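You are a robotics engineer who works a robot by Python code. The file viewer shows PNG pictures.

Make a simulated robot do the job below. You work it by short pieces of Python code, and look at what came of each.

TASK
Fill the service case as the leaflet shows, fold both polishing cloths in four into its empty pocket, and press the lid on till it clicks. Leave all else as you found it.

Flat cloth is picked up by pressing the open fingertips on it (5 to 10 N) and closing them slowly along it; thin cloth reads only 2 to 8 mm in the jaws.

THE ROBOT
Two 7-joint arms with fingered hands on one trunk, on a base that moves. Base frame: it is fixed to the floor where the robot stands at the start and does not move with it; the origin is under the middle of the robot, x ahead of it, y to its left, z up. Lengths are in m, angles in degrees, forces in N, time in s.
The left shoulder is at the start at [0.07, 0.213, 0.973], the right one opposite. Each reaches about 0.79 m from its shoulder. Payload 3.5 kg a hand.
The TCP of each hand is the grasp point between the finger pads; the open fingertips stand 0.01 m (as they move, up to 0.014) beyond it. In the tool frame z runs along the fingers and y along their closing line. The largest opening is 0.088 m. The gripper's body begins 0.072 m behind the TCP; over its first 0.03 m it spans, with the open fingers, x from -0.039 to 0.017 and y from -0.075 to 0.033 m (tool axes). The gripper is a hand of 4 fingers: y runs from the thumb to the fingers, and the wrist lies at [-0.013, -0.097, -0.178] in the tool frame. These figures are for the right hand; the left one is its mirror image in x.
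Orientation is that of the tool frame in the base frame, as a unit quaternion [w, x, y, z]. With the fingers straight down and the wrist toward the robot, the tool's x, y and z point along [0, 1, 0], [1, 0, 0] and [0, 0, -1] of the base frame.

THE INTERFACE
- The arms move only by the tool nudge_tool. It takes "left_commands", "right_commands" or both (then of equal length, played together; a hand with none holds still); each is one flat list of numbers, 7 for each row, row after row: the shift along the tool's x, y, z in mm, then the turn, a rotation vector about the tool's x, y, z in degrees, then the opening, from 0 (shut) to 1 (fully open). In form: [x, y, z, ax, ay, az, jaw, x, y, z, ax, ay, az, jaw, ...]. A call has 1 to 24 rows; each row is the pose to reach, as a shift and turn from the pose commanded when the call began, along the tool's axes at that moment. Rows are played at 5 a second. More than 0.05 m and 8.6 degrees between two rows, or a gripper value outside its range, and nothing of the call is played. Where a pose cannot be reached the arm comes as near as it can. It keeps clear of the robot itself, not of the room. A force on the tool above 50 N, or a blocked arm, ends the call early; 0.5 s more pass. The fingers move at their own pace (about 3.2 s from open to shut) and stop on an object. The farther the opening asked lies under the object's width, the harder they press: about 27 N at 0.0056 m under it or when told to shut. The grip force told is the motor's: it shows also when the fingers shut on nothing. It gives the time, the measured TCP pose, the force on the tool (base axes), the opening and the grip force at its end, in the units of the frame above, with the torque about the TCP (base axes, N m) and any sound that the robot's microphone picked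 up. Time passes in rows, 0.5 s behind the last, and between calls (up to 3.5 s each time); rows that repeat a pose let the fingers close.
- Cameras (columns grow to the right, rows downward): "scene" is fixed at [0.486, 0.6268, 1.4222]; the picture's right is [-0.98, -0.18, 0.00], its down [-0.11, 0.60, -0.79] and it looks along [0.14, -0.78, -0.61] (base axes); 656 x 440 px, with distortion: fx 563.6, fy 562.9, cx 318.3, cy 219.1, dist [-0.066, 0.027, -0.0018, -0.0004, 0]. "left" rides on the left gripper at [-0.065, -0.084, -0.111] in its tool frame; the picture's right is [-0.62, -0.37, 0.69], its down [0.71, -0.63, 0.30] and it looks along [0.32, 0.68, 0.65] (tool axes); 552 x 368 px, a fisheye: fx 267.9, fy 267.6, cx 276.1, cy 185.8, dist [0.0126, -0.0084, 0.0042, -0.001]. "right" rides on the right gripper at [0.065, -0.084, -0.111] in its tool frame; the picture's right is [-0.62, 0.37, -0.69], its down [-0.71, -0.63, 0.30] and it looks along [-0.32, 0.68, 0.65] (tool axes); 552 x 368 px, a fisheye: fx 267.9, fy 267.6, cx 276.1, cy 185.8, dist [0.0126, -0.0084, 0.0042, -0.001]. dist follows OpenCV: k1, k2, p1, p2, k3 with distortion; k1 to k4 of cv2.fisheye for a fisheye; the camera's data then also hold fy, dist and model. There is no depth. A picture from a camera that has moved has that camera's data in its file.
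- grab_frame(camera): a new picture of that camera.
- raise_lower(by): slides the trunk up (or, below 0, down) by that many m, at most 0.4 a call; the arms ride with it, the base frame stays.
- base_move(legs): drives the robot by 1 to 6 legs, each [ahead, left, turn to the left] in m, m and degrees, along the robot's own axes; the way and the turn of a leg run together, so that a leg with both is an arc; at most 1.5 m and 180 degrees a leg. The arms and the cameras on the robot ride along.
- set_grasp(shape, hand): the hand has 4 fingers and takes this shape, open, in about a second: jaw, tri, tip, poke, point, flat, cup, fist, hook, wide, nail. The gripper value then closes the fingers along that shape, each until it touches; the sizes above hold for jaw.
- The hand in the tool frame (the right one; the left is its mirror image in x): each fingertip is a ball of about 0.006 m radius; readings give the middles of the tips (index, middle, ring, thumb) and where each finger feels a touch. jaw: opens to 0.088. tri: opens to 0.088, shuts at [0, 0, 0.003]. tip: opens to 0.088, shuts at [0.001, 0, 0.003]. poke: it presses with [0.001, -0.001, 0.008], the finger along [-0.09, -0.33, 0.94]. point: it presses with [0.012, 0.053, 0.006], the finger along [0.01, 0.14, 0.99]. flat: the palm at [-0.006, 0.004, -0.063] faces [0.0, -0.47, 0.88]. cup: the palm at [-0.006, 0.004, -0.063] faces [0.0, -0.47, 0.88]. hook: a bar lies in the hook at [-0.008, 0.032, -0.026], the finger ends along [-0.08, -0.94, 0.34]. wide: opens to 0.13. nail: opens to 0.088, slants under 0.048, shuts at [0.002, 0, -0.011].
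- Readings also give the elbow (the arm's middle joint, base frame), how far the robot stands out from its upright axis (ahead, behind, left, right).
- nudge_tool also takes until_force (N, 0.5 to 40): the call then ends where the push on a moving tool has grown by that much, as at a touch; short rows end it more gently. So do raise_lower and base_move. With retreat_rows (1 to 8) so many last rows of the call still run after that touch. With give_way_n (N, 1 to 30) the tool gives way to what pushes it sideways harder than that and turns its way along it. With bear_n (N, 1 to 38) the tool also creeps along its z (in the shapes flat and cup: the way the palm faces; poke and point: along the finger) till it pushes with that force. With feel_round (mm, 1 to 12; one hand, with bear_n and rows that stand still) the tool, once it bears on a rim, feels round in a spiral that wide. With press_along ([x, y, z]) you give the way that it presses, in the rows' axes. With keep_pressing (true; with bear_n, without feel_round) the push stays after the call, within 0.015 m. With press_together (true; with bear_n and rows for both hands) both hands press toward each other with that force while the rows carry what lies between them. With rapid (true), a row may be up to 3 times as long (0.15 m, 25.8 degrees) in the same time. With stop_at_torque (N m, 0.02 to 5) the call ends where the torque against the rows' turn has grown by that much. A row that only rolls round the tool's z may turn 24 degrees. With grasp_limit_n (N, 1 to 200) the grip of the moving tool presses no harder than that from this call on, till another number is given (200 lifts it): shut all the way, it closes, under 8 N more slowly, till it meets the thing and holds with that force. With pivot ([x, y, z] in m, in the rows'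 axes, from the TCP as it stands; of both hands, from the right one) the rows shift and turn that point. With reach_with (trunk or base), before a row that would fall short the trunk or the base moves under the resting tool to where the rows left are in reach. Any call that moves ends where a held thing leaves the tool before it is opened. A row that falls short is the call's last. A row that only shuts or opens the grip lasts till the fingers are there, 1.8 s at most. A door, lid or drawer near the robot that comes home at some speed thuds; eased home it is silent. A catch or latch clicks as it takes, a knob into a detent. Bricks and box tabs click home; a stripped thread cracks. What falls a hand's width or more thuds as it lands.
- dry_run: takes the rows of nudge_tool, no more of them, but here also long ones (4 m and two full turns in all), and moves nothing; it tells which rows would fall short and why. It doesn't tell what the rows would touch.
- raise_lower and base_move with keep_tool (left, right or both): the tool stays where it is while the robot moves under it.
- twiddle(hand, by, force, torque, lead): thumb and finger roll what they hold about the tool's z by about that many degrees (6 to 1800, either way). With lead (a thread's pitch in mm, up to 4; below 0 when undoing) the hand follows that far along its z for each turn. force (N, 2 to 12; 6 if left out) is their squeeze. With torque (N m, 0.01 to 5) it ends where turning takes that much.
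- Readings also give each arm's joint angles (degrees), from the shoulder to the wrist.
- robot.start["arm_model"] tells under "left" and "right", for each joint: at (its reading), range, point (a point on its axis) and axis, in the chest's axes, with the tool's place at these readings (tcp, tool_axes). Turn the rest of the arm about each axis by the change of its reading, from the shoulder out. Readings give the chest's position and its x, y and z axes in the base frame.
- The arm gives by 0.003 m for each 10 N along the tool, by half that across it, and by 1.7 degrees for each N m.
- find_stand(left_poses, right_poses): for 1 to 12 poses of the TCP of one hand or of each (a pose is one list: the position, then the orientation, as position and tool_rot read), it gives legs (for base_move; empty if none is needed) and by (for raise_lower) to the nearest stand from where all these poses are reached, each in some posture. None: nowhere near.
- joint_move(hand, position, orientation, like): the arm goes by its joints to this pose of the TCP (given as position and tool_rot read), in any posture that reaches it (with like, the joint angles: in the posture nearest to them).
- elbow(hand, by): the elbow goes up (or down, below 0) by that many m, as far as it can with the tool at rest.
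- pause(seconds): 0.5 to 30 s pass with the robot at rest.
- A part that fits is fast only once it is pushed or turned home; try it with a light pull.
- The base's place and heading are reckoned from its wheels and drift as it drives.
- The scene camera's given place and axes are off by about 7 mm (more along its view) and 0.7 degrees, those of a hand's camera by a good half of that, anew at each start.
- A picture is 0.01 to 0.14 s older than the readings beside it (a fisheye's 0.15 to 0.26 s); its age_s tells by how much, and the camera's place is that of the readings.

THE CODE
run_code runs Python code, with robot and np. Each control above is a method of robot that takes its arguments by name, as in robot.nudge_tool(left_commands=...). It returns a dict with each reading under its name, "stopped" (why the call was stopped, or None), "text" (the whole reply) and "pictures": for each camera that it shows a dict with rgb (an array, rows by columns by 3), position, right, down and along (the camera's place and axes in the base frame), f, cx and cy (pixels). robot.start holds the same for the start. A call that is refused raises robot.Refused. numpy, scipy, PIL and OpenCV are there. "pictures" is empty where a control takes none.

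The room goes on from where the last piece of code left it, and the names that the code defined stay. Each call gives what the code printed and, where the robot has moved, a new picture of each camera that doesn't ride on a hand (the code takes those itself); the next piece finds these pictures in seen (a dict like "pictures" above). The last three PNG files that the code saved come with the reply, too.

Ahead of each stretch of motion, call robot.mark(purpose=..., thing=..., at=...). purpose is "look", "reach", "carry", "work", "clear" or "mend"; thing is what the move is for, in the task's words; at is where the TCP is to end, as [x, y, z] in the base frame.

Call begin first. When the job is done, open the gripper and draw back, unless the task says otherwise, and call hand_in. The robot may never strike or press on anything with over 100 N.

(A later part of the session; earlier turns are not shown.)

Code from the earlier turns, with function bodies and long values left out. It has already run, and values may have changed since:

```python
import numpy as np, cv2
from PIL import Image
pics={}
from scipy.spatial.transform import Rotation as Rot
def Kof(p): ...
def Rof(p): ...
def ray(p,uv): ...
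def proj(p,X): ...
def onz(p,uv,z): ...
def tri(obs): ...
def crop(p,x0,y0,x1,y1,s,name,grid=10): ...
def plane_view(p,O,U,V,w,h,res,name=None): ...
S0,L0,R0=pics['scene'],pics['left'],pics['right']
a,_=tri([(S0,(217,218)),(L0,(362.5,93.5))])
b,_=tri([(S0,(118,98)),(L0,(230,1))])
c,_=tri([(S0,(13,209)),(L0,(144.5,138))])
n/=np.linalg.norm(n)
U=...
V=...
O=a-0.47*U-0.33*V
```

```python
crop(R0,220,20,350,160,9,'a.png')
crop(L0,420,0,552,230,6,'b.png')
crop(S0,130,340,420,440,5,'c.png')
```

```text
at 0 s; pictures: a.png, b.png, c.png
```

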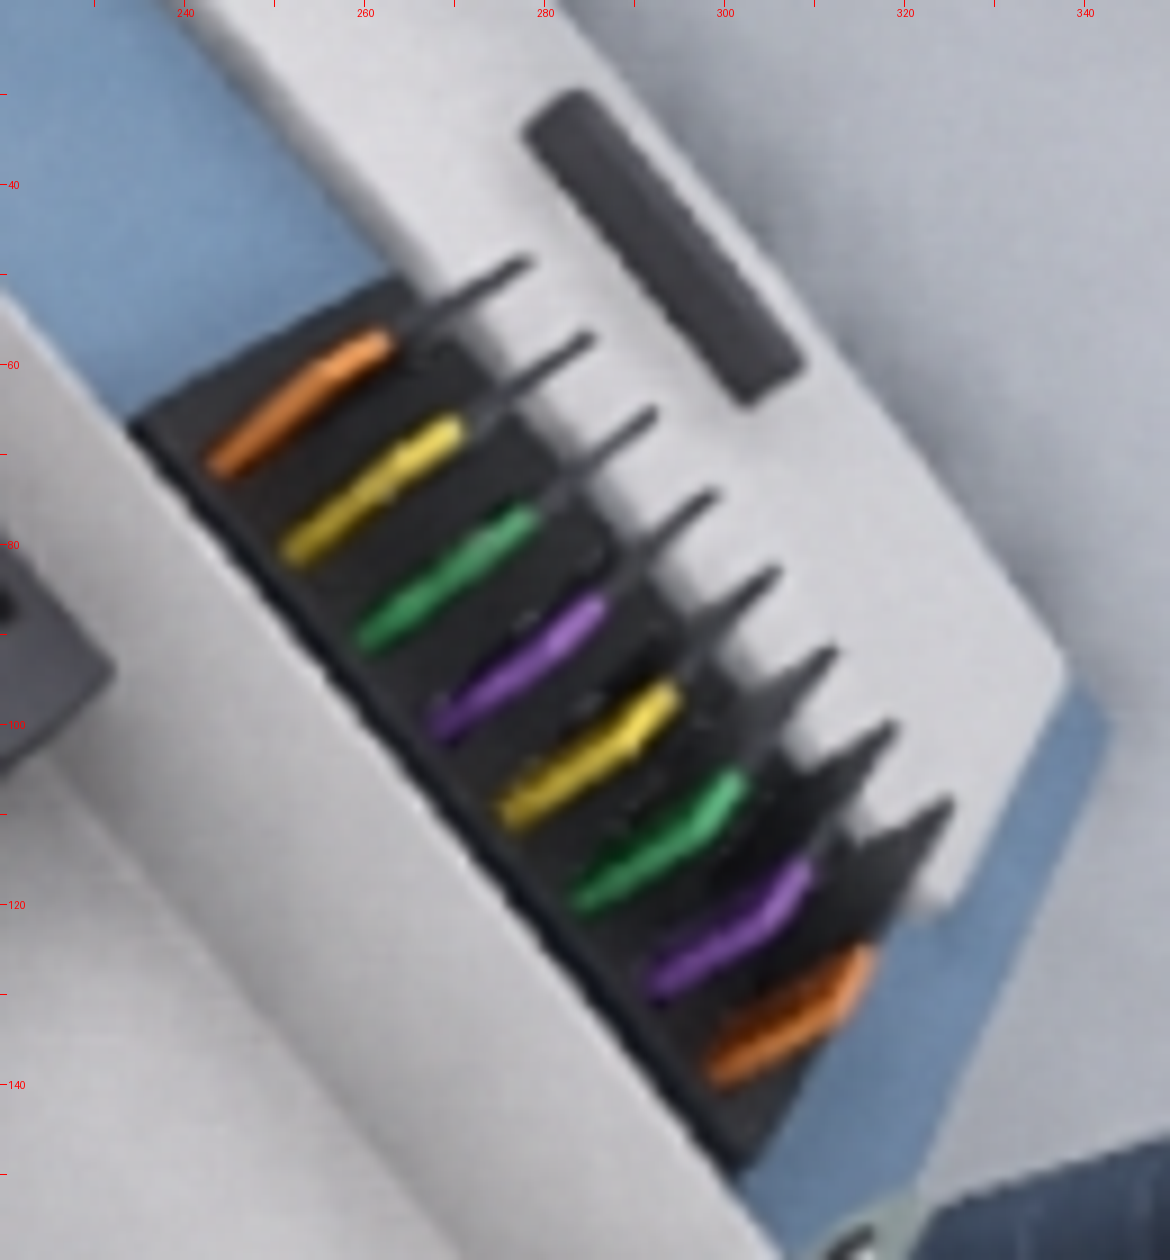

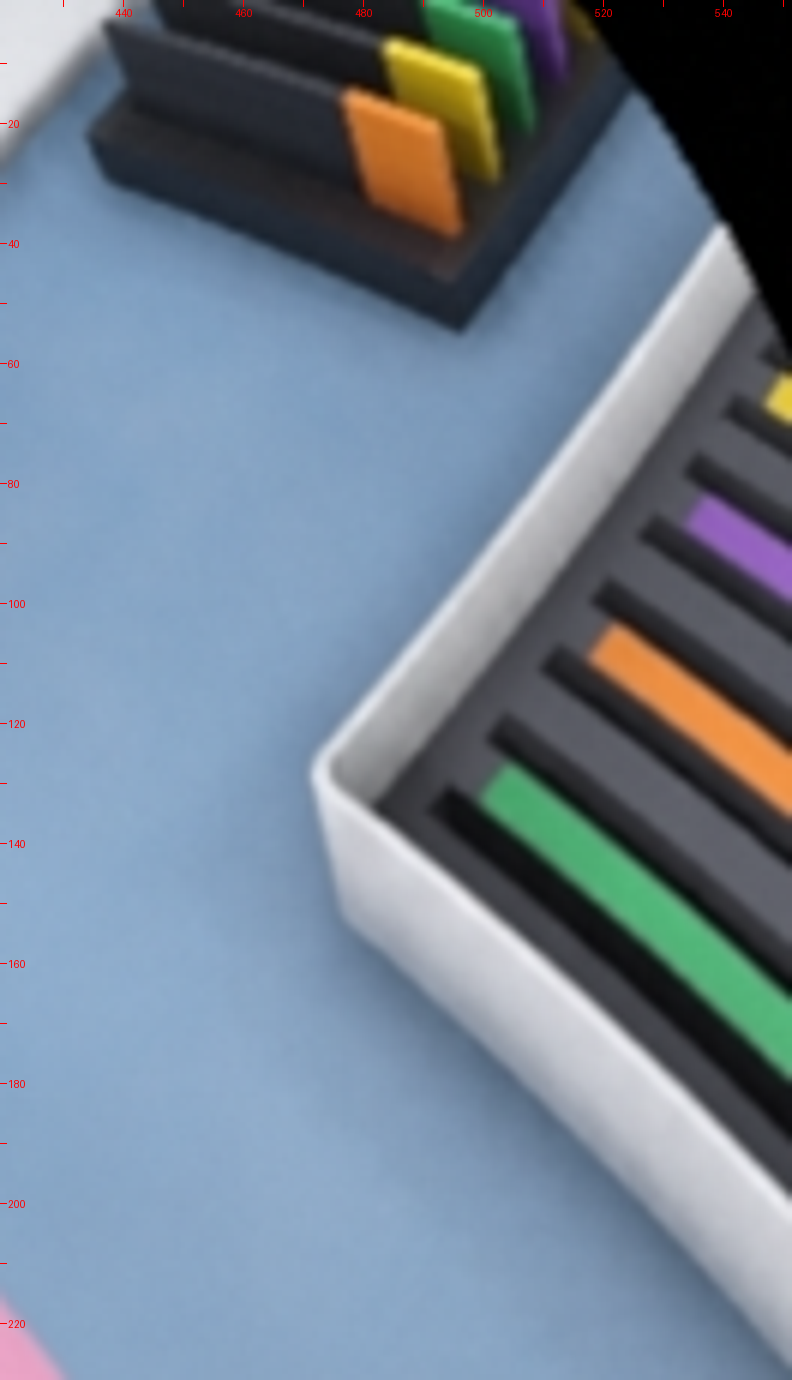

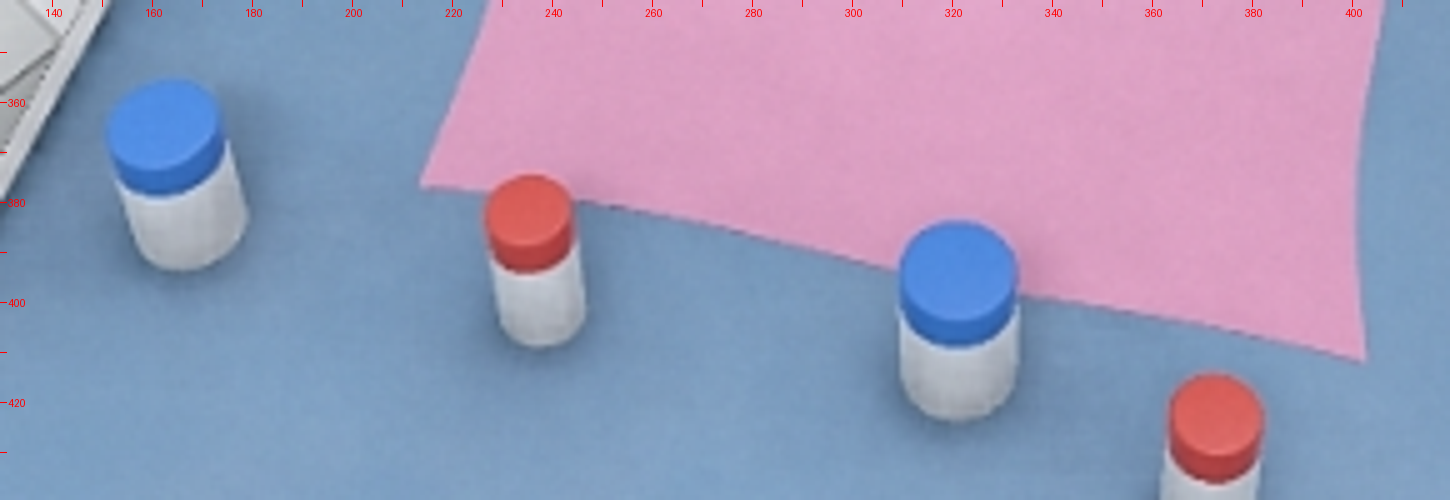

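```python
np.set_printoptions(precision=4,suppress=True,linewidth=160)
def T(n,*o):
    X,e=tri(o); print(n,X,e); return X
def sc(x0,y0,s): return lambda X,Y:(x0+X/s-.5,y0+Y/s-.5)
sa=sc(245,100,6); rc=sc(50,0,4); lb=sc(420,0,6); ra=sc(220,20,9)
T('case far-left top',(S0,sa(547,573)),(L0,lb(318,770)))
T('case near-left top',(S0,sa(1128,645)),(R0,rc(76,82)))
T('case near-right top',(S0,sa(1178,95)),(R0,rc(885,1022)))
T('case far-left bot',(S0,sa(548,735)),(L0,lb(343,918)))
T('case near-left bot',(S0,sa(1110,803)),(R0,rc(42,222)))
T('foam far right',(S0,sa(652,343)),(R0,rc(730,378)))
T('yellow far',(S0,sa(683,392)),(R0,rc(657,329)),(L0,lb(775,390)))
T('yellow near',(S0,sa(966,423)),(R0,rc(486,436)))
T('purple far',(S0,sa(666,458)),(R0,rc(588,246)),(L0,lb(696,510)))
T('purple near',(S0,sa(953,489)),(R0,rc(406,337)))
T('orange far',(S0,sa(646,527)),(R0,rc(521,168)),(L0,lb(600,642)))
T('orange near',(S0,sa(941,560)),(R0,rc(329,245)))
T('green far',(R0,rc(458,95)),(L0,lb(493,782)))
T('hole4',(S0,sa(1067,428)),(R0,rc(418,510)))
T('hole3',(S0,sa(1058,499)),(R0,rc(326,398)))
T('hole2',(S0,sa(1048,582)),(R0,rc(236,280)))
T('card1 top far',(S0,sa(120,272)),(R0,ra(530,260)),(L0,lb(103,22)))
T('card1 top near',(R0,ra(325,372)),(L0,lb(440,123)))
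T('card1 top band',(R0,ra(385,338)),(L0,lb(345,90)))
T('card1 bot near',(R0,ra(215,470)),(L0,lb(462,236)))
T('card2 top near',(R0,ra(405,462)),(L0,lb(478,65)))
T('card8 top far',(S0,sa(228,68)),(R0,ra(950,800)))
T('card8 top band',(S0,sa(432,84)),(R0,ra(862,950)))
T('card7 top far',(S0,sa(214,95)),(R0,ra(893,722)))
T('card4 top far',(S0,sa(167,180)),(R0,ra(716,492)))
T('rack near-left top',(R0,ra(133,422)),(L0,lb(450,280)))
T('rack near-left bot',(S0,sa(432,455)),(L0,lb(462,332)))
T('rack far-left top',(S0,sa(86,372)),(L0,lb(88,135)))
s4=sc(0,70,4)
T('handle left top',(S0,s4(797,347)),(R0,ra(565,105)))
T('handle right top',(S0,s4(858,255)),(R0,ra(790,372)))
T('lid far right',(S0,s4(790,174)),(R0,ra(1068,665)))
sb=sc(30,0,6); rb=sc(360,0,8)
T('cloth2 right bottom',(S0,sb(1048,168)),(R0,rb(328,268)))
for x in (0.93,0.95,0.97,1.0,1.03,1.06):
    def onx(p,uv,x):
        d=ray(p,uv)[0]; return p['position']+d*(x-p['position'][0])/d[0]
    print(x,'left bottom',onx(S0,sb(800,402),x),'rail L',onx(S0,sb(605,60),x),'rail R',onx(R0,rb(768,325),x),'rail at cloth',onx(R0,rb(680,150),x),'plate',onx(S0,sb(205,60),x),onx(R0,rb(690,280),x))
```

```text
case far-left top [ 0.5984 -0.1722  0.854 ] [array([0.5, 0.3]), array([-0.6, -0.8])]
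case near-left top [ 0.432  -0.1629  0.8573] [array([-0.1, -0.1]), array([-0.3,  0.1])]
case near-right top [ 0.4217 -0.5024  0.8616] [array([-0.6, -1. ]), array([-2.2,  0.8])]
case far-left bot [ 0.5964 -0.1686  0.7973] [array([0.5, 0.3]), array([-0.5, -0.7])]
case near-left bot [ 0.4305 -0.1626  0.8005] [array([-0.3, -0.2]), array([-0.5,  0.2])]
foam far right [ 0.5902 -0.3458  0.8302] [array([-0. , -0.1]), array([-0.1,  0. ])]
yellow far [ 0.5743 -0.3169  0.8316] [array([ 0.9, -0.6]), array([0. , 0.6]), array([-1.7,  0.4])]
yellow near [ 0.4841 -0.3145  0.8309] [array([-0.3, -0.4]), array([-0.8,  0.3])]
purple far [ 0.5752 -0.2773  0.8316] [array([ 0.8, -0.8]), array([-0. ,  0.7]), array([-1.7,  0.6])]
purple near [ 0.4858 -0.2749  0.8308] [array([-0.3, -0.3]), array([-0.6,  0.2])]
orange far [ 0.5766 -0.2376  0.8311] [array([ 0.7, -0.7]), array([0.2, 0.6]), array([-1.5,  0.7])]
orange near [ 0.4869 -0.2351  0.8304] [array([-0.2, -0.2]), array([-0.3,  0.1])]
green far [ 0.5755 -0.1988  0.8336] [array([ 0.3, -0. ]), array([0.1, 0.4])]
hole4 [ 0.4511 -0.3203  0.8286] [array([-0.1, -0.1]), array([-0.3,  0.1])]
hole3 [ 0.4524 -0.278   0.8284] [array([-0.1, -0.1]), array([-0.2,  0.1])]
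hole2 [ 0.4539 -0.2313  0.8288] [array([-0.1, -0.1]), array([-0.2,  0.1])]
card1 top far [ 0.7665 -0.3267  0.8513] [array([ 0.7, -0.5]), array([0.3, 0.5]), array([-1.1,  0.9])]
card1 top near [ 0.6608 -0.3263  0.8561] [array([ 0.6, -0.1]), array([0.2, 0.7])]
card1 top band [ 0.6872 -0.3262  0.8556] [array([ 0.6, -0.1]), array([0.3, 0.7])]
card1 bot near [ 0.6609 -0.3255  0.8229] [array([-0.4,  0.1]), array([-0.1, -0.5])]
card2 top near [ 0.6609 -0.3481  0.857 ] [array([ 0.7, -0.1]), array([0.3, 0.8])]
card8 top far [ 0.7657 -0.4762  0.8519] [array([-0. , -0.1]), array([-0.1,  0. ])]
card8 top band [ 0.689  -0.4759  0.8523] [array([-0. , -0.1]), array([-0.1,  0. ])]
card7 top far [ 0.7658 -0.4544  0.8518] [array([-0. , -0.1]), array([-0.1,  0. ])]
card4 top far [ 0.7676 -0.3904  0.8508] [array([-0., -0.]), array([-0.,  0.])]
rack near-left top [ 0.6556 -0.31    0.8215] [array([ 0.8, -0.1]), array([0.3, 0.9])]
rack near-left bot [ 0.6601 -0.317   0.7957] [array([-0.1, -0.1]), array([0.1, 0.1])]
rack far-left top [ 0.7793 -0.3173  0.8149] [array([0.1, 0.1]), array([-0.1, -0.2])]
handle left top [ 0.8956 -0.2891  0.8306] [array([0.2, 0.7]), array([ 0.6, -0.2])]
handle right top [ 0.8949 -0.3825  0.8327] [array([0.1, 0.5]), array([ 0.4, -0.1])]
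lid far right [ 0.9819 -0.5071  0.8128] [array([-0.1, -0.3]), array([-0.2,  0.1])]
cloth2 right bottom [ 0.9114 -0.4413  1.0467] [array([ 0. , -2.4]), array([-2.1,  0.3])]
0.93 left bottom [ 0.93   -0.2678  1.0285] rail L [ 0.93   -0.1903  1.1534] rail R [ 0.93   -0.5174  1.1575] rail at cloth [ 0.93   -0.4626  1.1596] plate [ 0.93   -0.0208  1.2053] [ 0.93   -0.4962  1.1428]
0.95 left bottom [ 0.95   -0.3081  1.0107] rail L [ 0.95   -0.2271  1.1413] rail R [ 0.95   -0.5221  1.16  ] rail at cloth [ 0.95   -0.4656  1.1622] plate [ 0.95   -0.05    1.1955] [ 0.95   -0.5002  1.1449]
0.97 left bottom [ 0.97   -0.3484  0.993 ] rail L [ 0.97   -0.2639  1.1292] rail R [ 0.97   -0.5268  1.1626] rail at cloth [ 0.97   -0.4686  1.1648] plate [ 0.97   -0.0792  1.1857] [ 0.97   -0.5043  1.1469]
1.0 left bottom [ 1.     -0.4088  0.9664] rail L [ 1.     -0.3191  1.111 ] rail R [ 1.     -0.5339  1.1663] rail at cloth [ 1.     -0.4732  1.1687] plate [ 1.     -0.123   1.1711] [ 1.     -0.5103  1.15  ]
1.03 left bottom [ 1.03   -0.4693  0.9398] rail L [ 1.03   -0.3743  1.0928] rail R [ 1.03   -0.5409  1.1701] rail at cloth [ 1.03   -0.4777  1.1726] plate [ 1.03   -0.1667  1.1564] [ 1.03   -0.5164  1.1532]
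1.06 left bottom [ 1.06   -0.5297  0.9132] rail L [ 1.06   -0.4295  1.0747] rail R [ 1.06   -0.548   1.1739] rail at cloth [ 1.06   -0.4822  1.1764] plate [ 1.06   -0.2105  1.1418] [ 1.06   -0.5225  1.1563]
at 0 s; pictures: none, as the robot has not moved
```

```python
def virt(p,fwd,up,f,w,h,name=None):
    fwd=np.array(fwd,float); fwd/=np.linalg.norm(fwd)
    r=np.cross(fwd,up); r/=np.linalg.norm(r); d=np.cross(fwd,r)
    uu,vv=np.meshgrid(np.arange(w)-w/2,np.arange(h)-h/2)
    D=fwd*f+uu[...,None]*r+vv[...,None]*d
    uv=proj(p,p['position']+D.reshape(-1,3)/f).reshape(h,w,2).astype(np.float32)
    out=cv2.remap(p['rgb'],uv[...,0],uv[...,1],cv2.INTER_CUBIC)
    if name: Image.fromarray(out).save(name)
    return out
virt(R0,[0.3,0.1,-1],[1,0,0],450,1300,900,'a.png')
print('right leg foot',onz(R0,(122,272),0.0),'left leg',onz(R0,(0,93),0.0),onz(R0,(38,70),0.0))
print('base', onz(S0,(500,438),0.25),onz(S0,(560,410),0.25),onz(R0,(10,260),0.25))
AM=robot.start['arm_model']
def fk(h,q,allp=False):
    m=AM[h]; Rm=np.eye(3); t=np.zeros(3); P=[];A=[]
    for i in range(7):
        ax=np.array(m['axis'][i]); ax=ax/np.linalg.norm(ax); pt=np.array(m['point'][i])
        P.append(Rm@pt+t); A.append(Rm@ax)
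        Ri=Rot.from_rotvec(ax*np.radians(q[i]-m['at'][i])).as_matrix()
        t=Rm@(pt-Ri@pt)+t; Rm=Rm@Ri
    p=Rm@np.array(m['tcp'])+t; R=Rm@np.array(m['tool_axes']).T
    return (p,R,np.array(P),np.array(A)) if allp else (p,R)
def ik(h,p,R,q0,iters=80,mid=0.02):
    q=np.array(q0,float); rg=np.array(AM[h]['range']); 
    for it in range(iters):
        pp,RR,P,A=fk(h,q,True)
        e=np.r_[p-pp,0.3*Rot.from_matrix(R@RR.T).as_rotvec()]
        J=np.vstack([np.cross(A,pp-P).T,0.3*A.T])
        Ji=J.T@np.linalg.inv(J@J.T+1e-4*np.eye(6))
        u=(q-rg.mean(1))/((rg[:,1]-rg[:,0])/2)
        dq=Ji@e+((np.eye(7)-Ji@J)@(-mid*10*u**5) if it<iters-15 else 0)
        dq=np.degrees(dq); mx=np.abs(dq).max()
        if mx>15: dq*=15/mx
        q=np.clip(q+dq,rg[:,0]+1,rg[:,1]-1)
    pp,RR=fk(h,q)
    return q,np.linalg.norm(p-pp),np.degrees(np.linalg.norm(Rot.from_matrix(R@RR.T).as_rotvec()))
def q2R(q): return Rot.from_quat([q[1],q[2],q[3],q[0]]).as_matrix()
def R2q(R):
    q=Rot.from_matrix(R).as_quat(); return [float(q[3]),float(q[0]),float(q[1]),float(q[2])]
RD=np.array([[0,1,0],[1,0,0],[0,0,-1.]]).T
def Rz(a): return Rot.from_euler('z',a,degrees=True).as_matrix()
def Ry(a): return Rot.from_euler('y',a,degrees=True).as_matrix()
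def Rx(a): return Rot.from_euler('x',a,degrees=True).as_matrix()
def down(yaw): return Rz(yaw)@RD
qR=robot.start['right_joint angles']; qL=robot.start['left_joint angles']
poses=[(0.714,-0.326,0.85),(0.714,-0.476,0.85),(0.714,-0.476,0.92),(0.53,-0.188,0.85),(0.53,-0.326,0.85),(0.53,-0.188,0.92)]
for base in [(0.12,-0.1,0.973),(0.18,-0.1,0.973),(0.18,-0.2,0.973),(0.2,-0.25,0.973),(0.2,-0.15,1.1),(0.2,-0.25,1.1)]:
    print(base)
    for p in poses:
        q,e,a=ik('right',np.array(p)-base,down(90),qR); print('  ',p,np.round(q),round(e,4),round(a,1), fk('right',q,True)[2][3]+base)
print(robot.find_stand(right_poses=[list(p)+R2q(down(90)) for p in poses])['text'])
```

```text
right leg foot [[ 0.4518 -0.5118  0.    ]] left leg [[0.5292 0.4027 0.    ]] [[0.7378 0.4043 0.    ]]
base [[ 0.2003 -0.1347  0.25  ]] [[ 0.0521 -0.2339  0.25  ]] [[ 0.1989 -0.2123  0.25  ]]
(0.12, -0.1, 0.973)
   (0.714, -0.326, 0.85) [115.  24.  19.  45. -39. -76. -64.] 0.0 0.0 [ 0.446  -0.425   1.0643]
   (0.714, -0.476, 0.85) [ 104.   31.   29.   19.   -1. -100. -108.] 0.0108 0.6 [ 0.4462 -0.4509  1.0139]
   (0.714, -0.476, 0.92) [ 111.   30.   28.   18.   -1. -105. -103.] 0.0206 1.2 [ 0.4407 -0.4487  1.0446]
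   (0.53, -0.188, 0.85) [153.  13.   8. 116. -27. -35. -73.] 0.0 0.0 [ 0.3436 -0.3751  1.2176]
   (0.53, -0.326, 0.85) [152.  12. -24. 109. -53. -45. -79.] 0.0 0.0 [ 0.3467 -0.3829  1.2133]
   (0.53, -0.188, 0.92) [161.  13.   8. 111. -32. -45. -63.] 0.0 0.0 [ 0.3083 -0.374   1.2371]
(0.18, -0.1, 0.973)
   (0.714, -0.326, 0.85) [132.  23.  -0.  73. -45. -61. -67.] 0.0 0.0 [ 0.4687 -0.4269  1.134 ]
   (0.714, -0.476, 0.85) [122.  41.  11.  49. -38. -86. -78.] 0.0 0.0 [ 0.4557 -0.5     1.0691]
   (0.714, -0.476, 0.92) [127.  40.  17.  45. -26. -95. -82.] 0.0 0.0 [ 0.4479 -0.4944  1.0934]
   (0.53, -0.188, 0.85) [161.  15.   7. 130. -24. -29. -75.] 0.0 0.0 [ 0.3655 -0.3839  1.2358]
   (0.53, -0.326, 0.85) [156.   4. -35. 124. -59. -42. -87.] 0.0 0.0 [ 0.3865 -0.3492  1.2328]
   (0.53, -0.188, 0.92) [169.  11.   4. 125. -34. -40. -64.] 0.0115 2.3 [ 0.3304 -0.3674  1.2528]
(0.18, -0.2, 0.973)
   (0.714, -0.326, 0.85) [133.  13.   6.  78. -40. -51. -63.] 0.0 0.0 [ 0.4775 -0.475   1.1497]
   (0.714, -0.476, 0.85) [130.  29.   0.  67. -46. -67. -69.] 0.0 0.0 [ 0.464  -0.5541  1.1177]
   (0.714, -0.476, 0.92) [134.  31.   8.  61. -46. -78. -61.] 0.0 0.0 [ 0.4506 -0.5612  1.1294]
   (0.53, -0.188, 0.85) [139.  26.  53. 124.  16. -21. -70.] 0.0 0.0 [ 0.4417 -0.521   1.1692]
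   (0.53, -0.326, 0.85) [162.   5. -11. 129. -43. -32. -78.] 0.0 0.0 [ 0.3652 -0.4402  1.2442]
   (0.53, -0.188, 0.92) [142.  30.  63. 120.  24. -33. -66.] 0.0 0.0 [ 0.4211 -0.536   1.1792]
(0.2, -0.25, 0.973)
   (0.714, -0.326, 0.85) [136.   9.  11.  86. -34. -46. -63.] 0.0 0.0 [ 0.4896 -0.5044  1.1653]
   (0.714, -0.476, 0.85) [136.  22.  -4.  80. -45. -57. -69.] 0.0 0.0 [ 0.4768 -0.5735  1.1514]
   (0.714, -0.476, 0.92) [141.  24.   1.  74. -47. -67. -60.] 0.0 0.0 [ 0.458  -0.5827  1.1659]
   (0.53, -0.188, 0.85) [132.  20.  65. 123.  23. -16. -64.] 0.0 0.0 [ 0.4869 -0.5392  1.1573]
   (0.53, -0.326, 0.85) [161.  23.  17. 134. -12. -27. -75.] 0.0 0.0 [ 0.3807 -0.5671  1.2266]
   (0.53, -0.188, 0.92) [137.  23.  74. 118.  29. -28. -61.] 0.0 0.0 [ 0.466  -0.552   1.1745]
(0.2, -0.15, 1.1)
   (0.714, -0.326, 0.85) [121.  15.  -2.  83. -40. -40. -78.] 0.0 0.0 [ 0.525  -0.4409  1.2244]
   (0.714, -0.476, 0.85) [116.  33.  -5.  66. -46. -58. -83.] 0.0 0.0 [ 0.5014 -0.5237  1.184 ]
   (0.714, -0.476, 0.92) [126.  33.  -6.  68. -46. -65. -78.] 0.0 0.0 [ 0.4827 -0.5253  1.2223]
   (0.53, -0.188, 0.85) [132.  18.  25. 131.  -7.  -3. -85.] 0.0 0.0 [ 0.4951 -0.4414  1.2731]
   (0.53, -0.326, 0.85) [ 139.   10.  -19.  132.  -41.  -18. -102.] 0.0 0.0 [ 0.4769 -0.4228  1.3014]
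   (0.53, -0.188, 0.92) [143.  26.  33. 133.   2. -13. -78.] 0.0 0.0 [ 0.4508 -0.4748  1.3043]
(0.2, -0.25, 1.1)
   (0.714, -0.326, 0.85) [121.   8.  10.  85. -30. -34. -74.] 0.0 0.0 [ 0.5331 -0.4979  1.2274]
   (0.714, -0.476, 0.85) [120.  20.  -5.  79. -43. -44. -80.] 0.0 0.0 [ 0.5192 -0.5672  1.2164]
   (0.714, -0.476, 0.92) [130.  21.  -6.  81. -44. -51. -75.] 0.0 0.0 [ 0.4959 -0.5694  1.2559]
   (0.53, -0.188, 0.85) [119.  12.  51. 122.  13.   1. -74.] 0.0 0.0 [ 0.5334 -0.5022  1.2253]
   (0.53, -0.326, 0.85) [137.  16.  12. 133. -17.  -6. -90.] 0.0 0.0 [ 0.4823 -0.5385  1.29  ]
   (0.53, -0.188, 0.92) [127.  17.  58. 124.  18.  -8. -68.] 0.0 0.0 [ 0.5065 -0.522   1.2654]
legs: [[0.225, -0.225, 0.0]]
by: 0.0
at 0 s; pictures: scene, a.png
```

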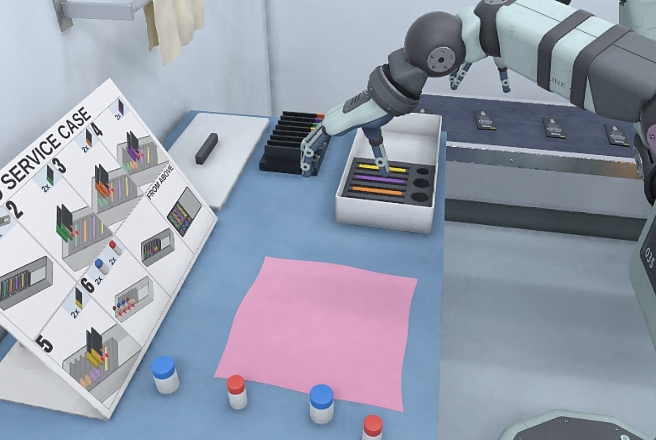

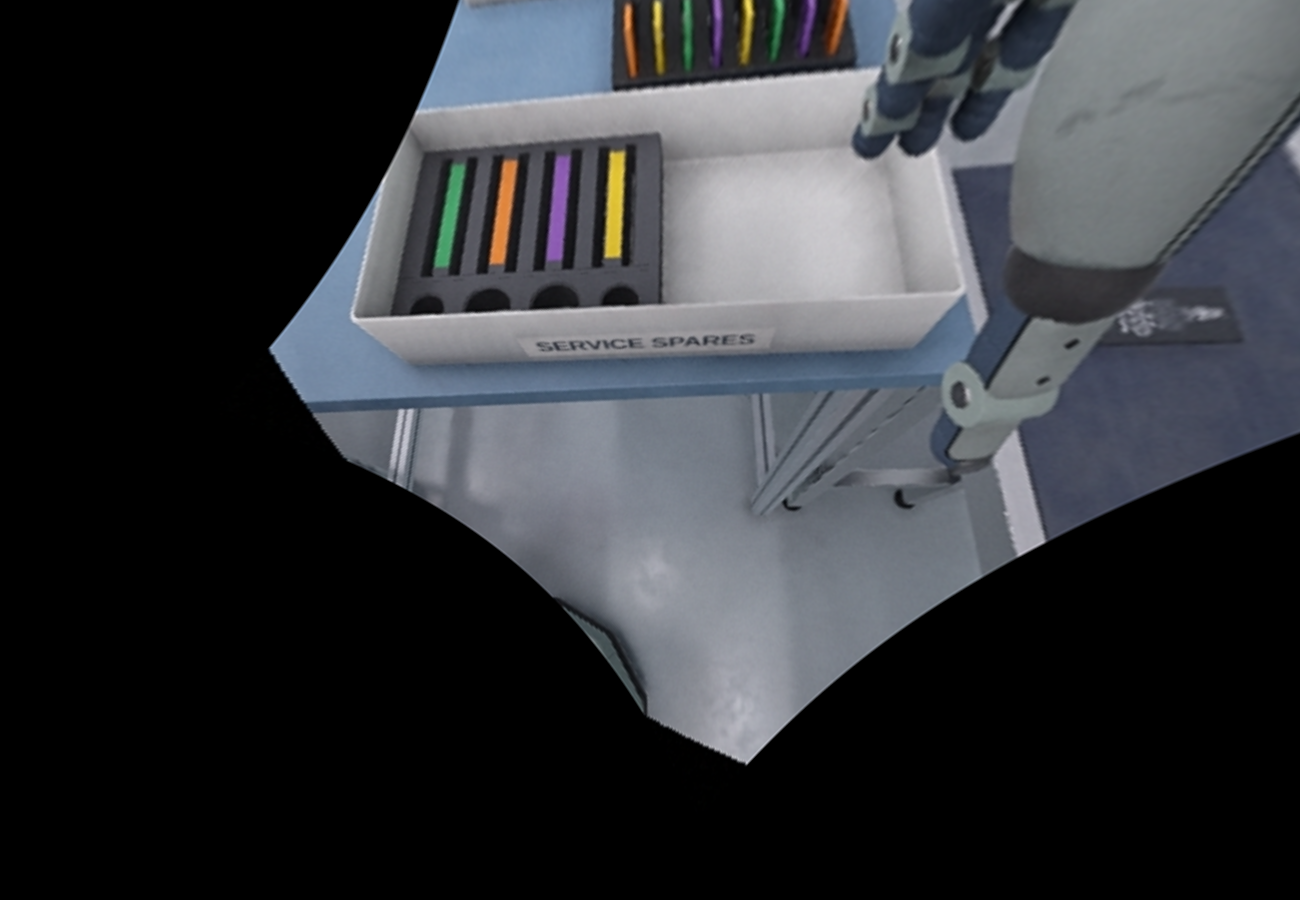

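```python
from scipy.spatial.transform import Slerp
ST=dict(robot.start)
def upd(r):
    for k,v in r.items():
        if k not in('pictures',): ST[k]=v
    return r
def P(h): return np.array(ST[h+'_position'],float)
def RR(h): return q2R(ST[h+'_tool_rot'])
JAW={'left':1.0,'right':1.0}
def brief(r,hs=('left','right')):
    print('t',r.get('time'),'stopped:',r.get('stopped'))
    for h in hs:
        e=Rot.from_matrix(RR(h)@RD.T).as_euler('zyx',degrees=True)
        print(h,P(h),'ypr',np.round(e,1),'F',r.get(h+'_ft_force'),'T',r.get(h+'_torque'),'w',r.get(h+'_width'),'g',r.get(h+'_gripper_force'),'q',r.get(h+'_joint angles'))
    known=('stopped','text','pictures','time','trunk travel left (down, up)','robot x, y, heading','stands out','chest position','chest axes')
    sfx=('position','tool_rot','ft_force','torque','width','gripper_force','shape','fingertips','joint angles','elbow')
    for k,v in r.items():
        if k in known or any(k==h+'_'+s for h in('left','right') for s in sfx): continue
        print('  ',k,':',v)
def rows_of(h,poses):
    p0,R0_=P(h),RR(h); out=[]
    for p,R,j in poses:
        out+=list(R0_.T@(np.array(p)-p0)*1000)+list(np.degrees(Rot.from_matrix(R0_.T@R).as_rotvec()))+[float(np.clip(j,0,1))]
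    return [float(x) for x in out]
def dense(h,wps,round_=0.02):
    # wps: (pos,R or None,jaw or None); polyline with rounded corners
    ps=[P(h)];Rs=[RR(h)];js=[JAW[h]]
    for w in wps:
        w=list(w)+[None]*(3-len(w))
        ps.append(np.array(w[0],float)); Rs.append(Rs[-1] if w[1] is None else w[1]); js.append(js[-1] if w[2] is None else w[2])
    ps=np.array(ps)
    L=[max(np.linalg.norm(ps[i+1]-ps[i]),np.degrees(Rot.from_matrix(Rs[i].T@Rs[i+1]).magnitude())*0.05/8.6,1e-5) for i in range(len(ps)-1)]
    s=np.r_[0,np.cumsum(L)]
    sl=Slerp(s,Rot.from_matrix(Rs))
    def lin(u): return np.array([np.interp(u,s,ps[:,k]) for k in range(3)])
    def f(u):
        u=min(max(u,0),s[-1]); p=lin(u)
        for i in range(1,len(s)-1):
            r=min(round_,L[i-1]/2,L[i]/2)
            if r>0 and abs(u-s[i])<r:
                t=(u-s[i]+r)/(2*r); p=(1-t)**2*lin(s[i]-r)+2*t*(1-t)*ps[i]+t*t*lin(s[i]+r)
        return p,sl(u).as_matrix(),float(np.interp(u,s,js))
    return f,s[-1]
def prof(n,ease=True):
    if n<=2 or not ease: return np.arange(1,n+1)/n
    v=np.ones(n); v[0]=0.5; v[-1]=0.35
    if n>5: v[1]=0.85; v[-2]=0.7
    return np.cumsum(v)/v.sum()
def plan(left=None,right=None,step=0.04,n=None,round_=0.02,ease=True,hold=0):
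    fs={h:dense(h,w,round_) for h,w in(('left',left),('right',right)) if w}
    Lm=max(v[1] for v in fs.values())
    if n is None:
        n=1
        while Lm*np.diff(np.r_[0,prof(n,ease)]).max()>step: n+=1
    out={}
    for h,(f,L) in fs.items():
        out[h]=[f(L*u) for u in prof(n,ease)]; out[h]+= [out[h][-1]]*hold
    return out
def play(pl,quiet=False,**kw):
    n=len(next(iter(pl.values())))
    for i in range(0,n,24):
        a={h+'_commands':rows_of(h,v[i:i+24]) for h,v in pl.items()}
        r=upd(robot.nudge_tool(**a,**kw))
        for h,v in pl.items(): JAW[h]=v[i:i+24][-1][2]
        if r['stopped']: break
    if not quiet: brief(r,tuple(pl.keys()))
    return r
def go(left=None,right=None,step=0.04,n=None,round_=0.02,ease=True,hold=0,quiet=False,**kw):
    return play(plan(left,right,step,n,round_,ease,hold),quiet,**kw)
def dry(left=None,right=None,step=0.04,n=None,round_=0.02):
    pl=plan(left,right,step,n,round_)
    if len(next(iter(pl.values())))>24: pl=plan(left,right,step,24,round_)
    print(robot.dry_run(**{h+'_commands':rows_of(h,v) for h,v in pl.items()})['text'])
def snap(c):
    p=dict(robot.grab_frame(camera=c)['pictures'][c])
    if c!='scene':
        p['tcp']=P(c); p['R']=RR(c); p['tips']=np.array(ST[c+'_fingertips'])
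    return p
def save(p,name,s=2):
    im=Image.fromarray(p['rgb']); im.resize((im.width*s,im.height*s),Image.LANCZOS).save(name)
robot.mark(purpose='reach',thing='green card in the rack',at=[0.714,-0.369,0.85])
r=upd(robot.base_move(legs=[[0.18,-0.125,0.3]])); brief(r)
r=upd(robot.raise_lower(by=0.08)); brief(r); print(r['text'])
```

```text
t 2.1 stopped: None
left [ 0.74   -0.1309  1.019 ] ypr [0.2 0.2 0.4] F [-0.1, -0.3, -0.1] T [0.04, -0.04, 0.02] w 0.0877 g 0.1 q [147.8, -6.7, 50.4, 67.4, 57.7, -34.6, -13.4]
right [ 0.5427 -0.5518  0.9632] ypr [0.6 0.2 0.4] F [0.1, 0.2, 0.2] T [-0.03, 0.03, 0.0] w 0.0877 g 0.0 q [155.2, -4.9, -82.0, 115.8, -72.9, -23.0, -22.5]
t 3.6 stopped: None
left [ 0.7396 -0.1309  1.0987] ypr [0.2 0.2 0.4] F [0.0, 0.2, 0.0] T [-0.04, -0.01, -0.02] w 0.0877 g 0.0 q [147.7, -6.7, 50.6, 67.4, 58.0, -34.5, -13.5]
right [ 0.5425 -0.5518  1.0426] ypr [0.6 0.2 0.4] F [0.1, -0.1, 0.1] T [0.01, 0.02, 0.0] w 0.0877 g 0.1 q [155.1, -4.8, -82.0, 115.9, -72.9, -22.9, -22.7]
time: 3.6
left_position: [0.7396, -0.1309, 1.0987]
left_tool_rot: [-0.004, 0.706, 0.708, 0.001]
left_ft_force: [0.0, 0.2, 0.0]
left_torque: [-0.04, -0.01, -0.02]
left_width: 0.0877
left_gripper_force: 0.0
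left_shape: jaw
left_fingertips: [[-0.0055, 0.0491, 0.0018], [0.0092, 0.0504, 0.0021], [0.0224, 0.0505, -0.0001], [-0.0004, -0.0495, 0.0006]]
left_joint angles: [147.7, -6.7, 50.6, 67.4, 58.0, -34.5, -13.5]
left_elbow: [0.4179, 0.033, 1.2891]
right_position: [0.5425, -0.5518, 1.0426]
right_tool_rot: [-0.004, 0.703, 0.711, 0.001]
right_ft_force: [0.1, -0.1, 0.1]
right_torque: [0.01, 0.02, 0.0]
right_width: 0.0877
right_gripper_force: 0.1
right_shape: jaw
right_fingertips: [[0.0045, 0.0484, 0.0019], [-0.0086, 0.0501, 0.0032], [-0.0229, 0.0499, 0.0004], [-0.0002, -0.0499, 0.0011]]
right_joint angles: [155.1, -4.8, -82.0, 115.9, -72.9, -22.9, -22.7]
right_elbow: [0.377, -0.3399, 1.32]
trunk travel left (down, up): [-0.616, 0.224]
robot x, y, heading: [0.1741, -0.1225, 0.1]
stands out: [0.63, 0.26, 0.27, 0.49]
chest position: [0.181, -0.125, 1.0525]
chest axes: [[1.0, 0.002, -0.003], [-0.002, 1.0, 0.0013], [0.003, -0.0013, 1.0]]
at 4 s; pictures: scene
```

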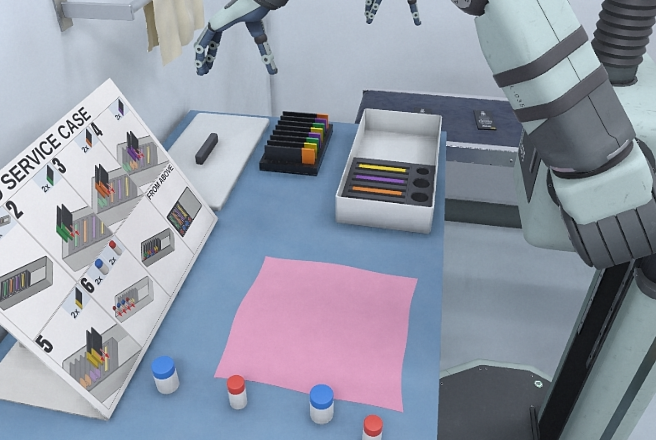

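```python
S1=snap('scene'); L1=snap('left'); R1=snap('right')
save(L1,'a.png'); save(R1,'b.png'); crop(S1,245,100,455,245,6,'c.png')
dry(left=[((0.52,0.245,0.95),down(-60),0.6)],right=[((0.62,-0.36,0.97),down(90),0.3)])
for yaw in (-30,-60,-90):
    q,e,a=ik('left',np.array((0.52,0.245,0.95))-ST['chest position'],down(yaw),ST['left_joint angles']); Pj=fk('left',q,True)[2]+ST['chest position']
    print(yaw,np.round(q),e,a,proj(S1,Pj[[1,3,5]]).round())
```

```text
left hand would fall short: row 14, 15 (row 14: joint 1, 5 at its end (1 is at the shoulder); short by 0.025 m and 3.0 degrees; another posture of the arm reaches the last pose; with reach_with the robot looks for a place from which the rows are in reach)
left fingertips at the last pose, as now bent (base frame): [[0.539, 0.202, 0.949], [0.551, 0.208, 0.948], [0.563, 0.215, 0.951], [0.493, 0.29, 0.95]]
right fingertips at the last pose, as now bent (base frame): [[0.614, -0.31, 0.97], [0.628, -0.309, 0.969], [0.642, -0.309, 0.972], [0.619, -0.409, 0.971]]
-30 [104.  99. 114. 127.  83. -21. -84.] 0.0005713527692871241 0.12811962190685283 [[616. 215.]
 [754. 466.]
 [450. 277.]]
-60 [ 114.   92.  101.  113.   83.  -35. -120.] 0.03395570305743128 8.062356129781833 [[616. 215.]
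 [699. 454.]
 [387. 288.]]
-90 [ 169.   72.   24.  101.   83.  -55. -155.] 0.003641841732089121 0.33477382545633994 [[616. 215.]
 [693. 348.]
 [322. 301.]]
at 4 s; pictures: scene, a.png, b.png, c.png
```

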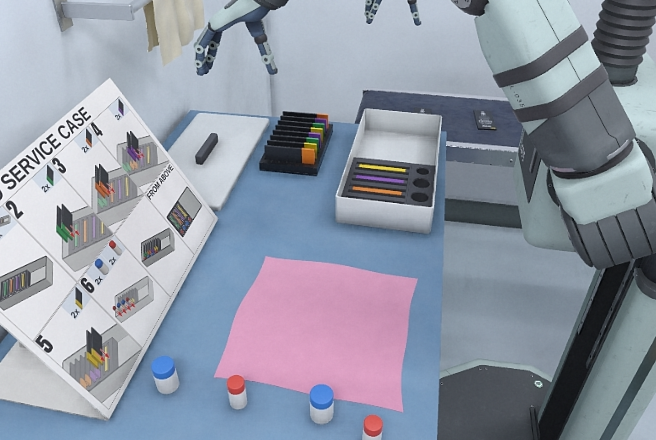

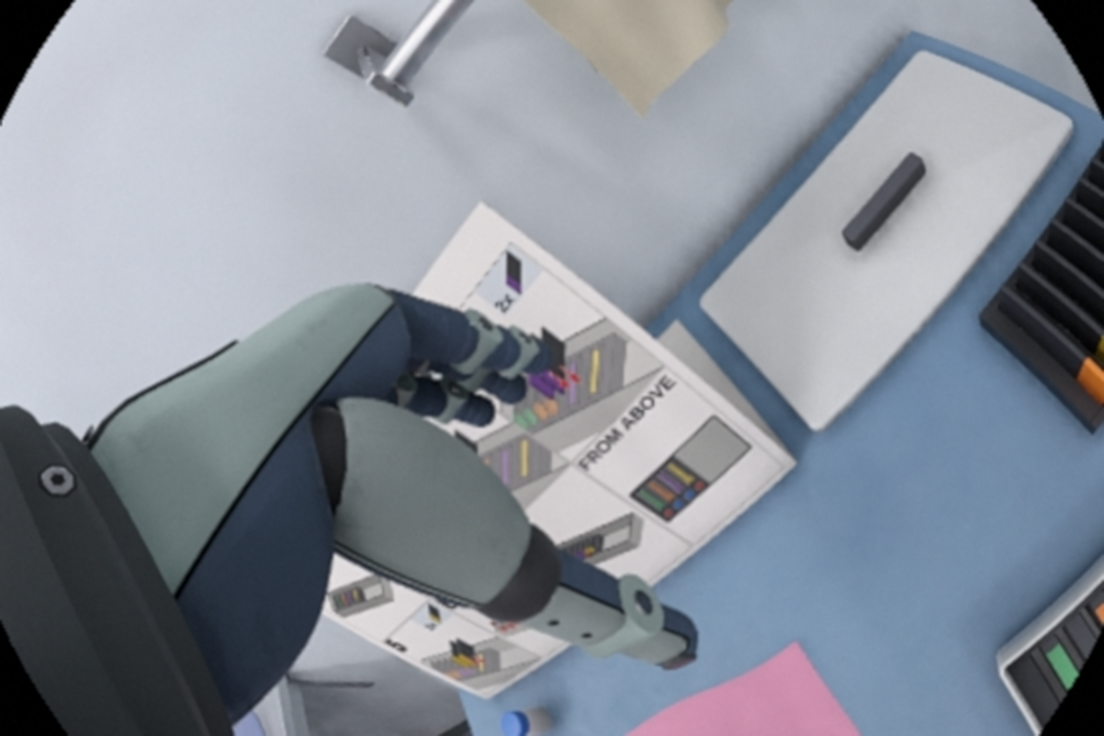

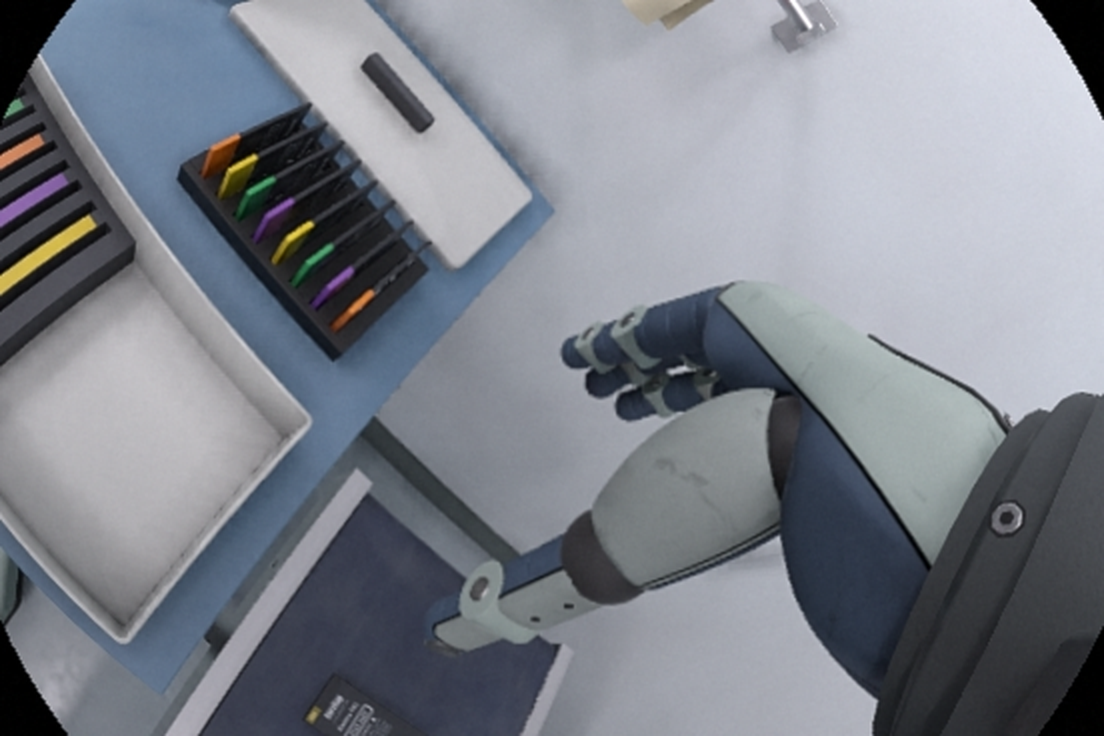

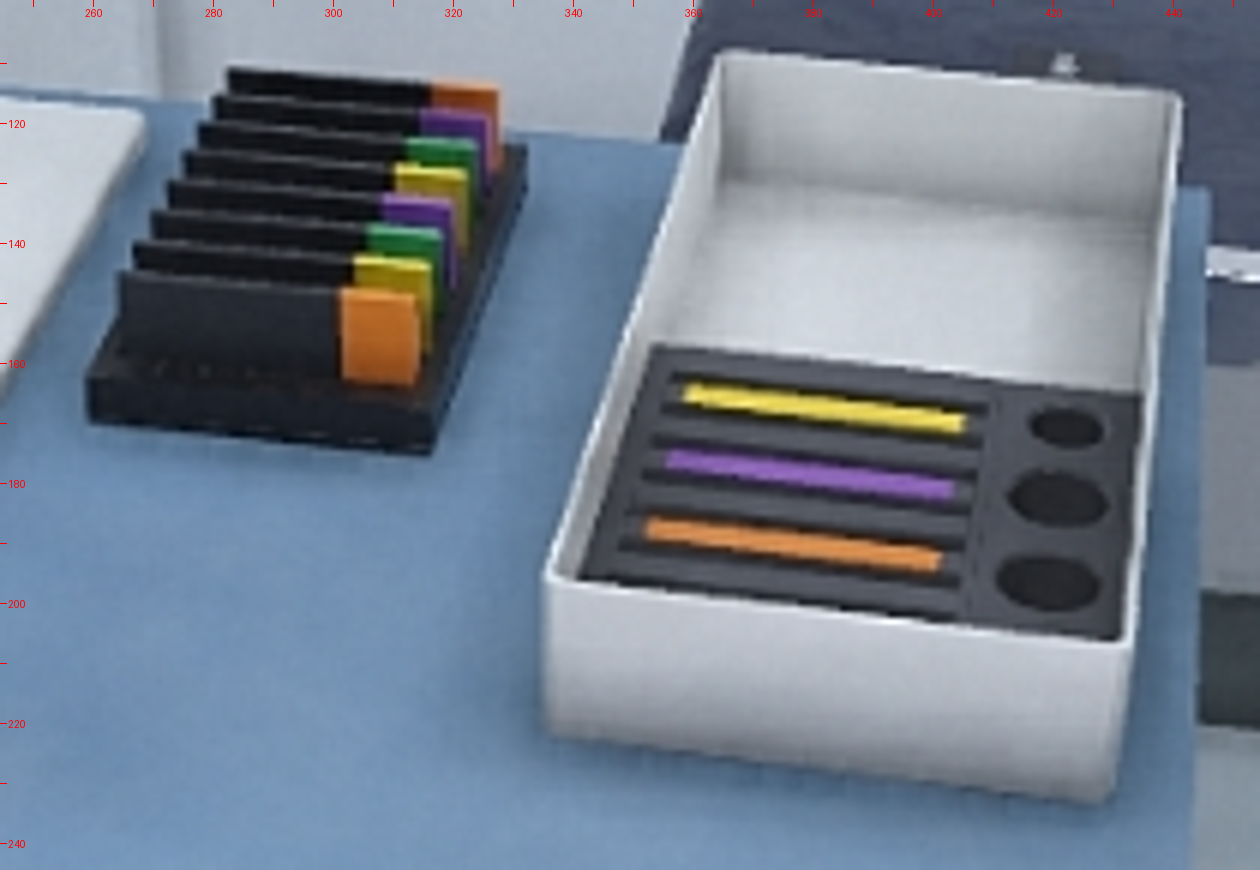

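```python
robot.mark(purpose='reach',thing='first green card',at=[0.714,-0.369,0.85])
r=go(right=[((0.645,-0.42,0.955),down(90),0.010/0.088)],n=14)
print(ST['right_fingertips'])
R2=snap('right'); save(R2,'a.png',2); crop(R2,100,0,400,280,4,'b.png')
```

```text
t 6.9 stopped: None
right [ 0.6447 -0.4197  0.9562] ypr [89.9  0.  -0.1] F [-0.1, -0.1, 0.1] T [0.0, 0.0, 0.0] w 0.0107 g 0.0 q [142.7, 20.7, -26.2, 82.9, -70.0, -56.6, -62.6]
   right joints allow a turn about the tool's z of : [110.0, -20.0]
[[0.0043, 0.0079, 0.0019], [-0.0089, 0.0098, 0.0024], [-0.0236, 0.0121, 0.0], [0.0013, -0.0094, 0.0014]]
at 7 s; pictures: scene, a.png, b.png
```

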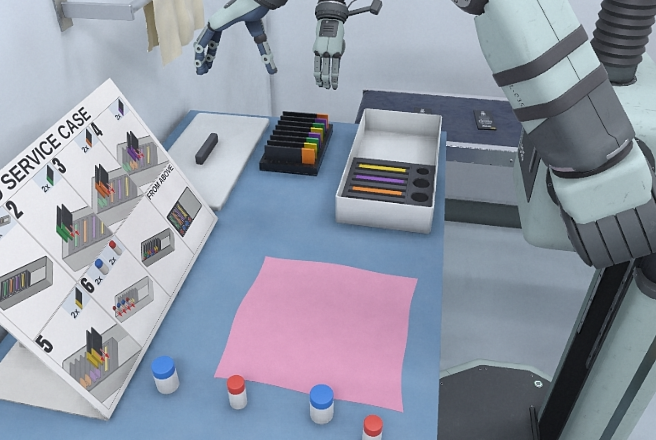

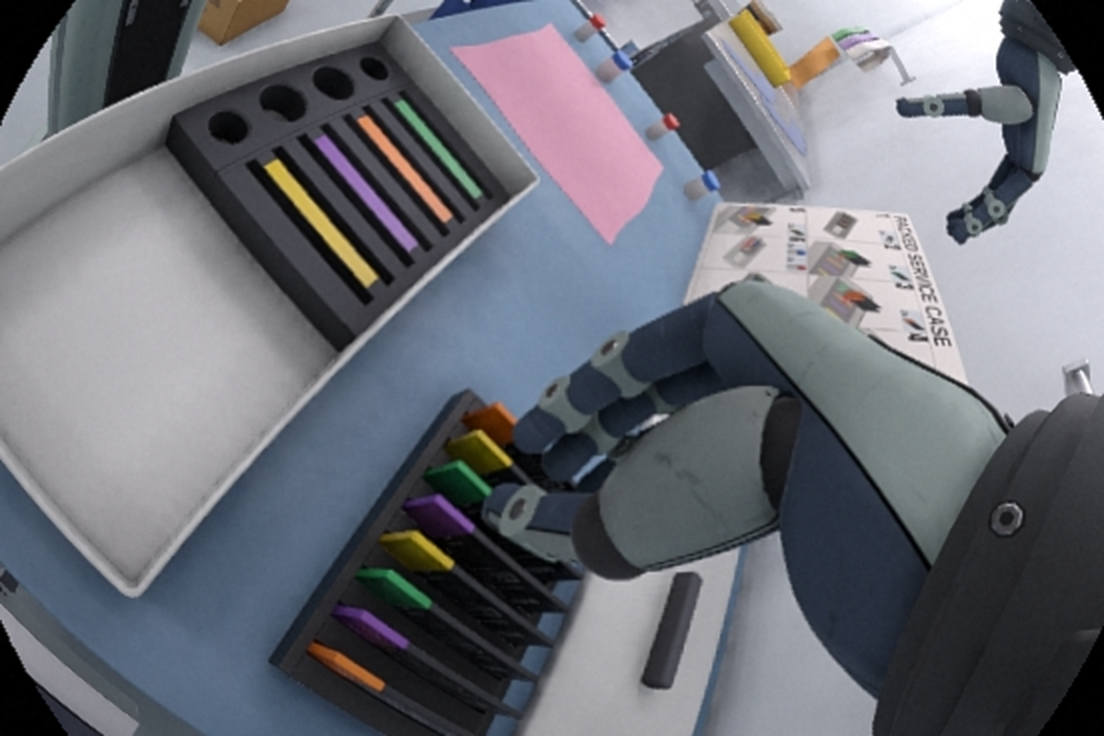

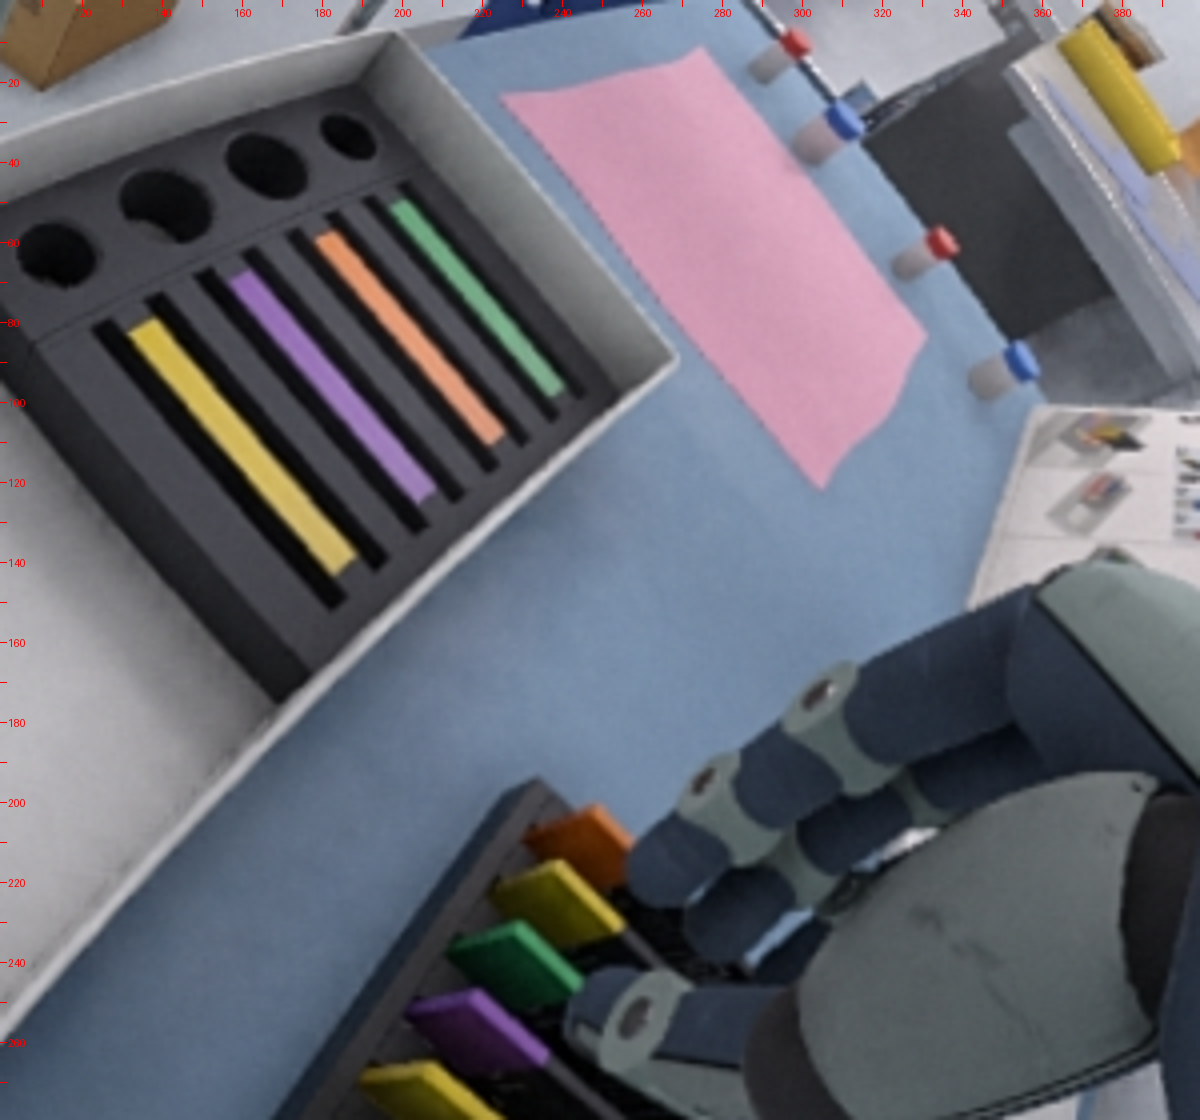

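```python
r=robot.grab_frame(camera='right'); print(r['text'])
crop(R2,340,0,470,100,9,'a.png')
virt(R2,[0.25,1,-0.1],[0,0,1],900,1300,700,'b.png')
S2=snap('scene'); crop(S2,290,0,390,100,9,'c.png')
```

```text
taken
at 7 s; pictures: a.png, b.png, c.png
```

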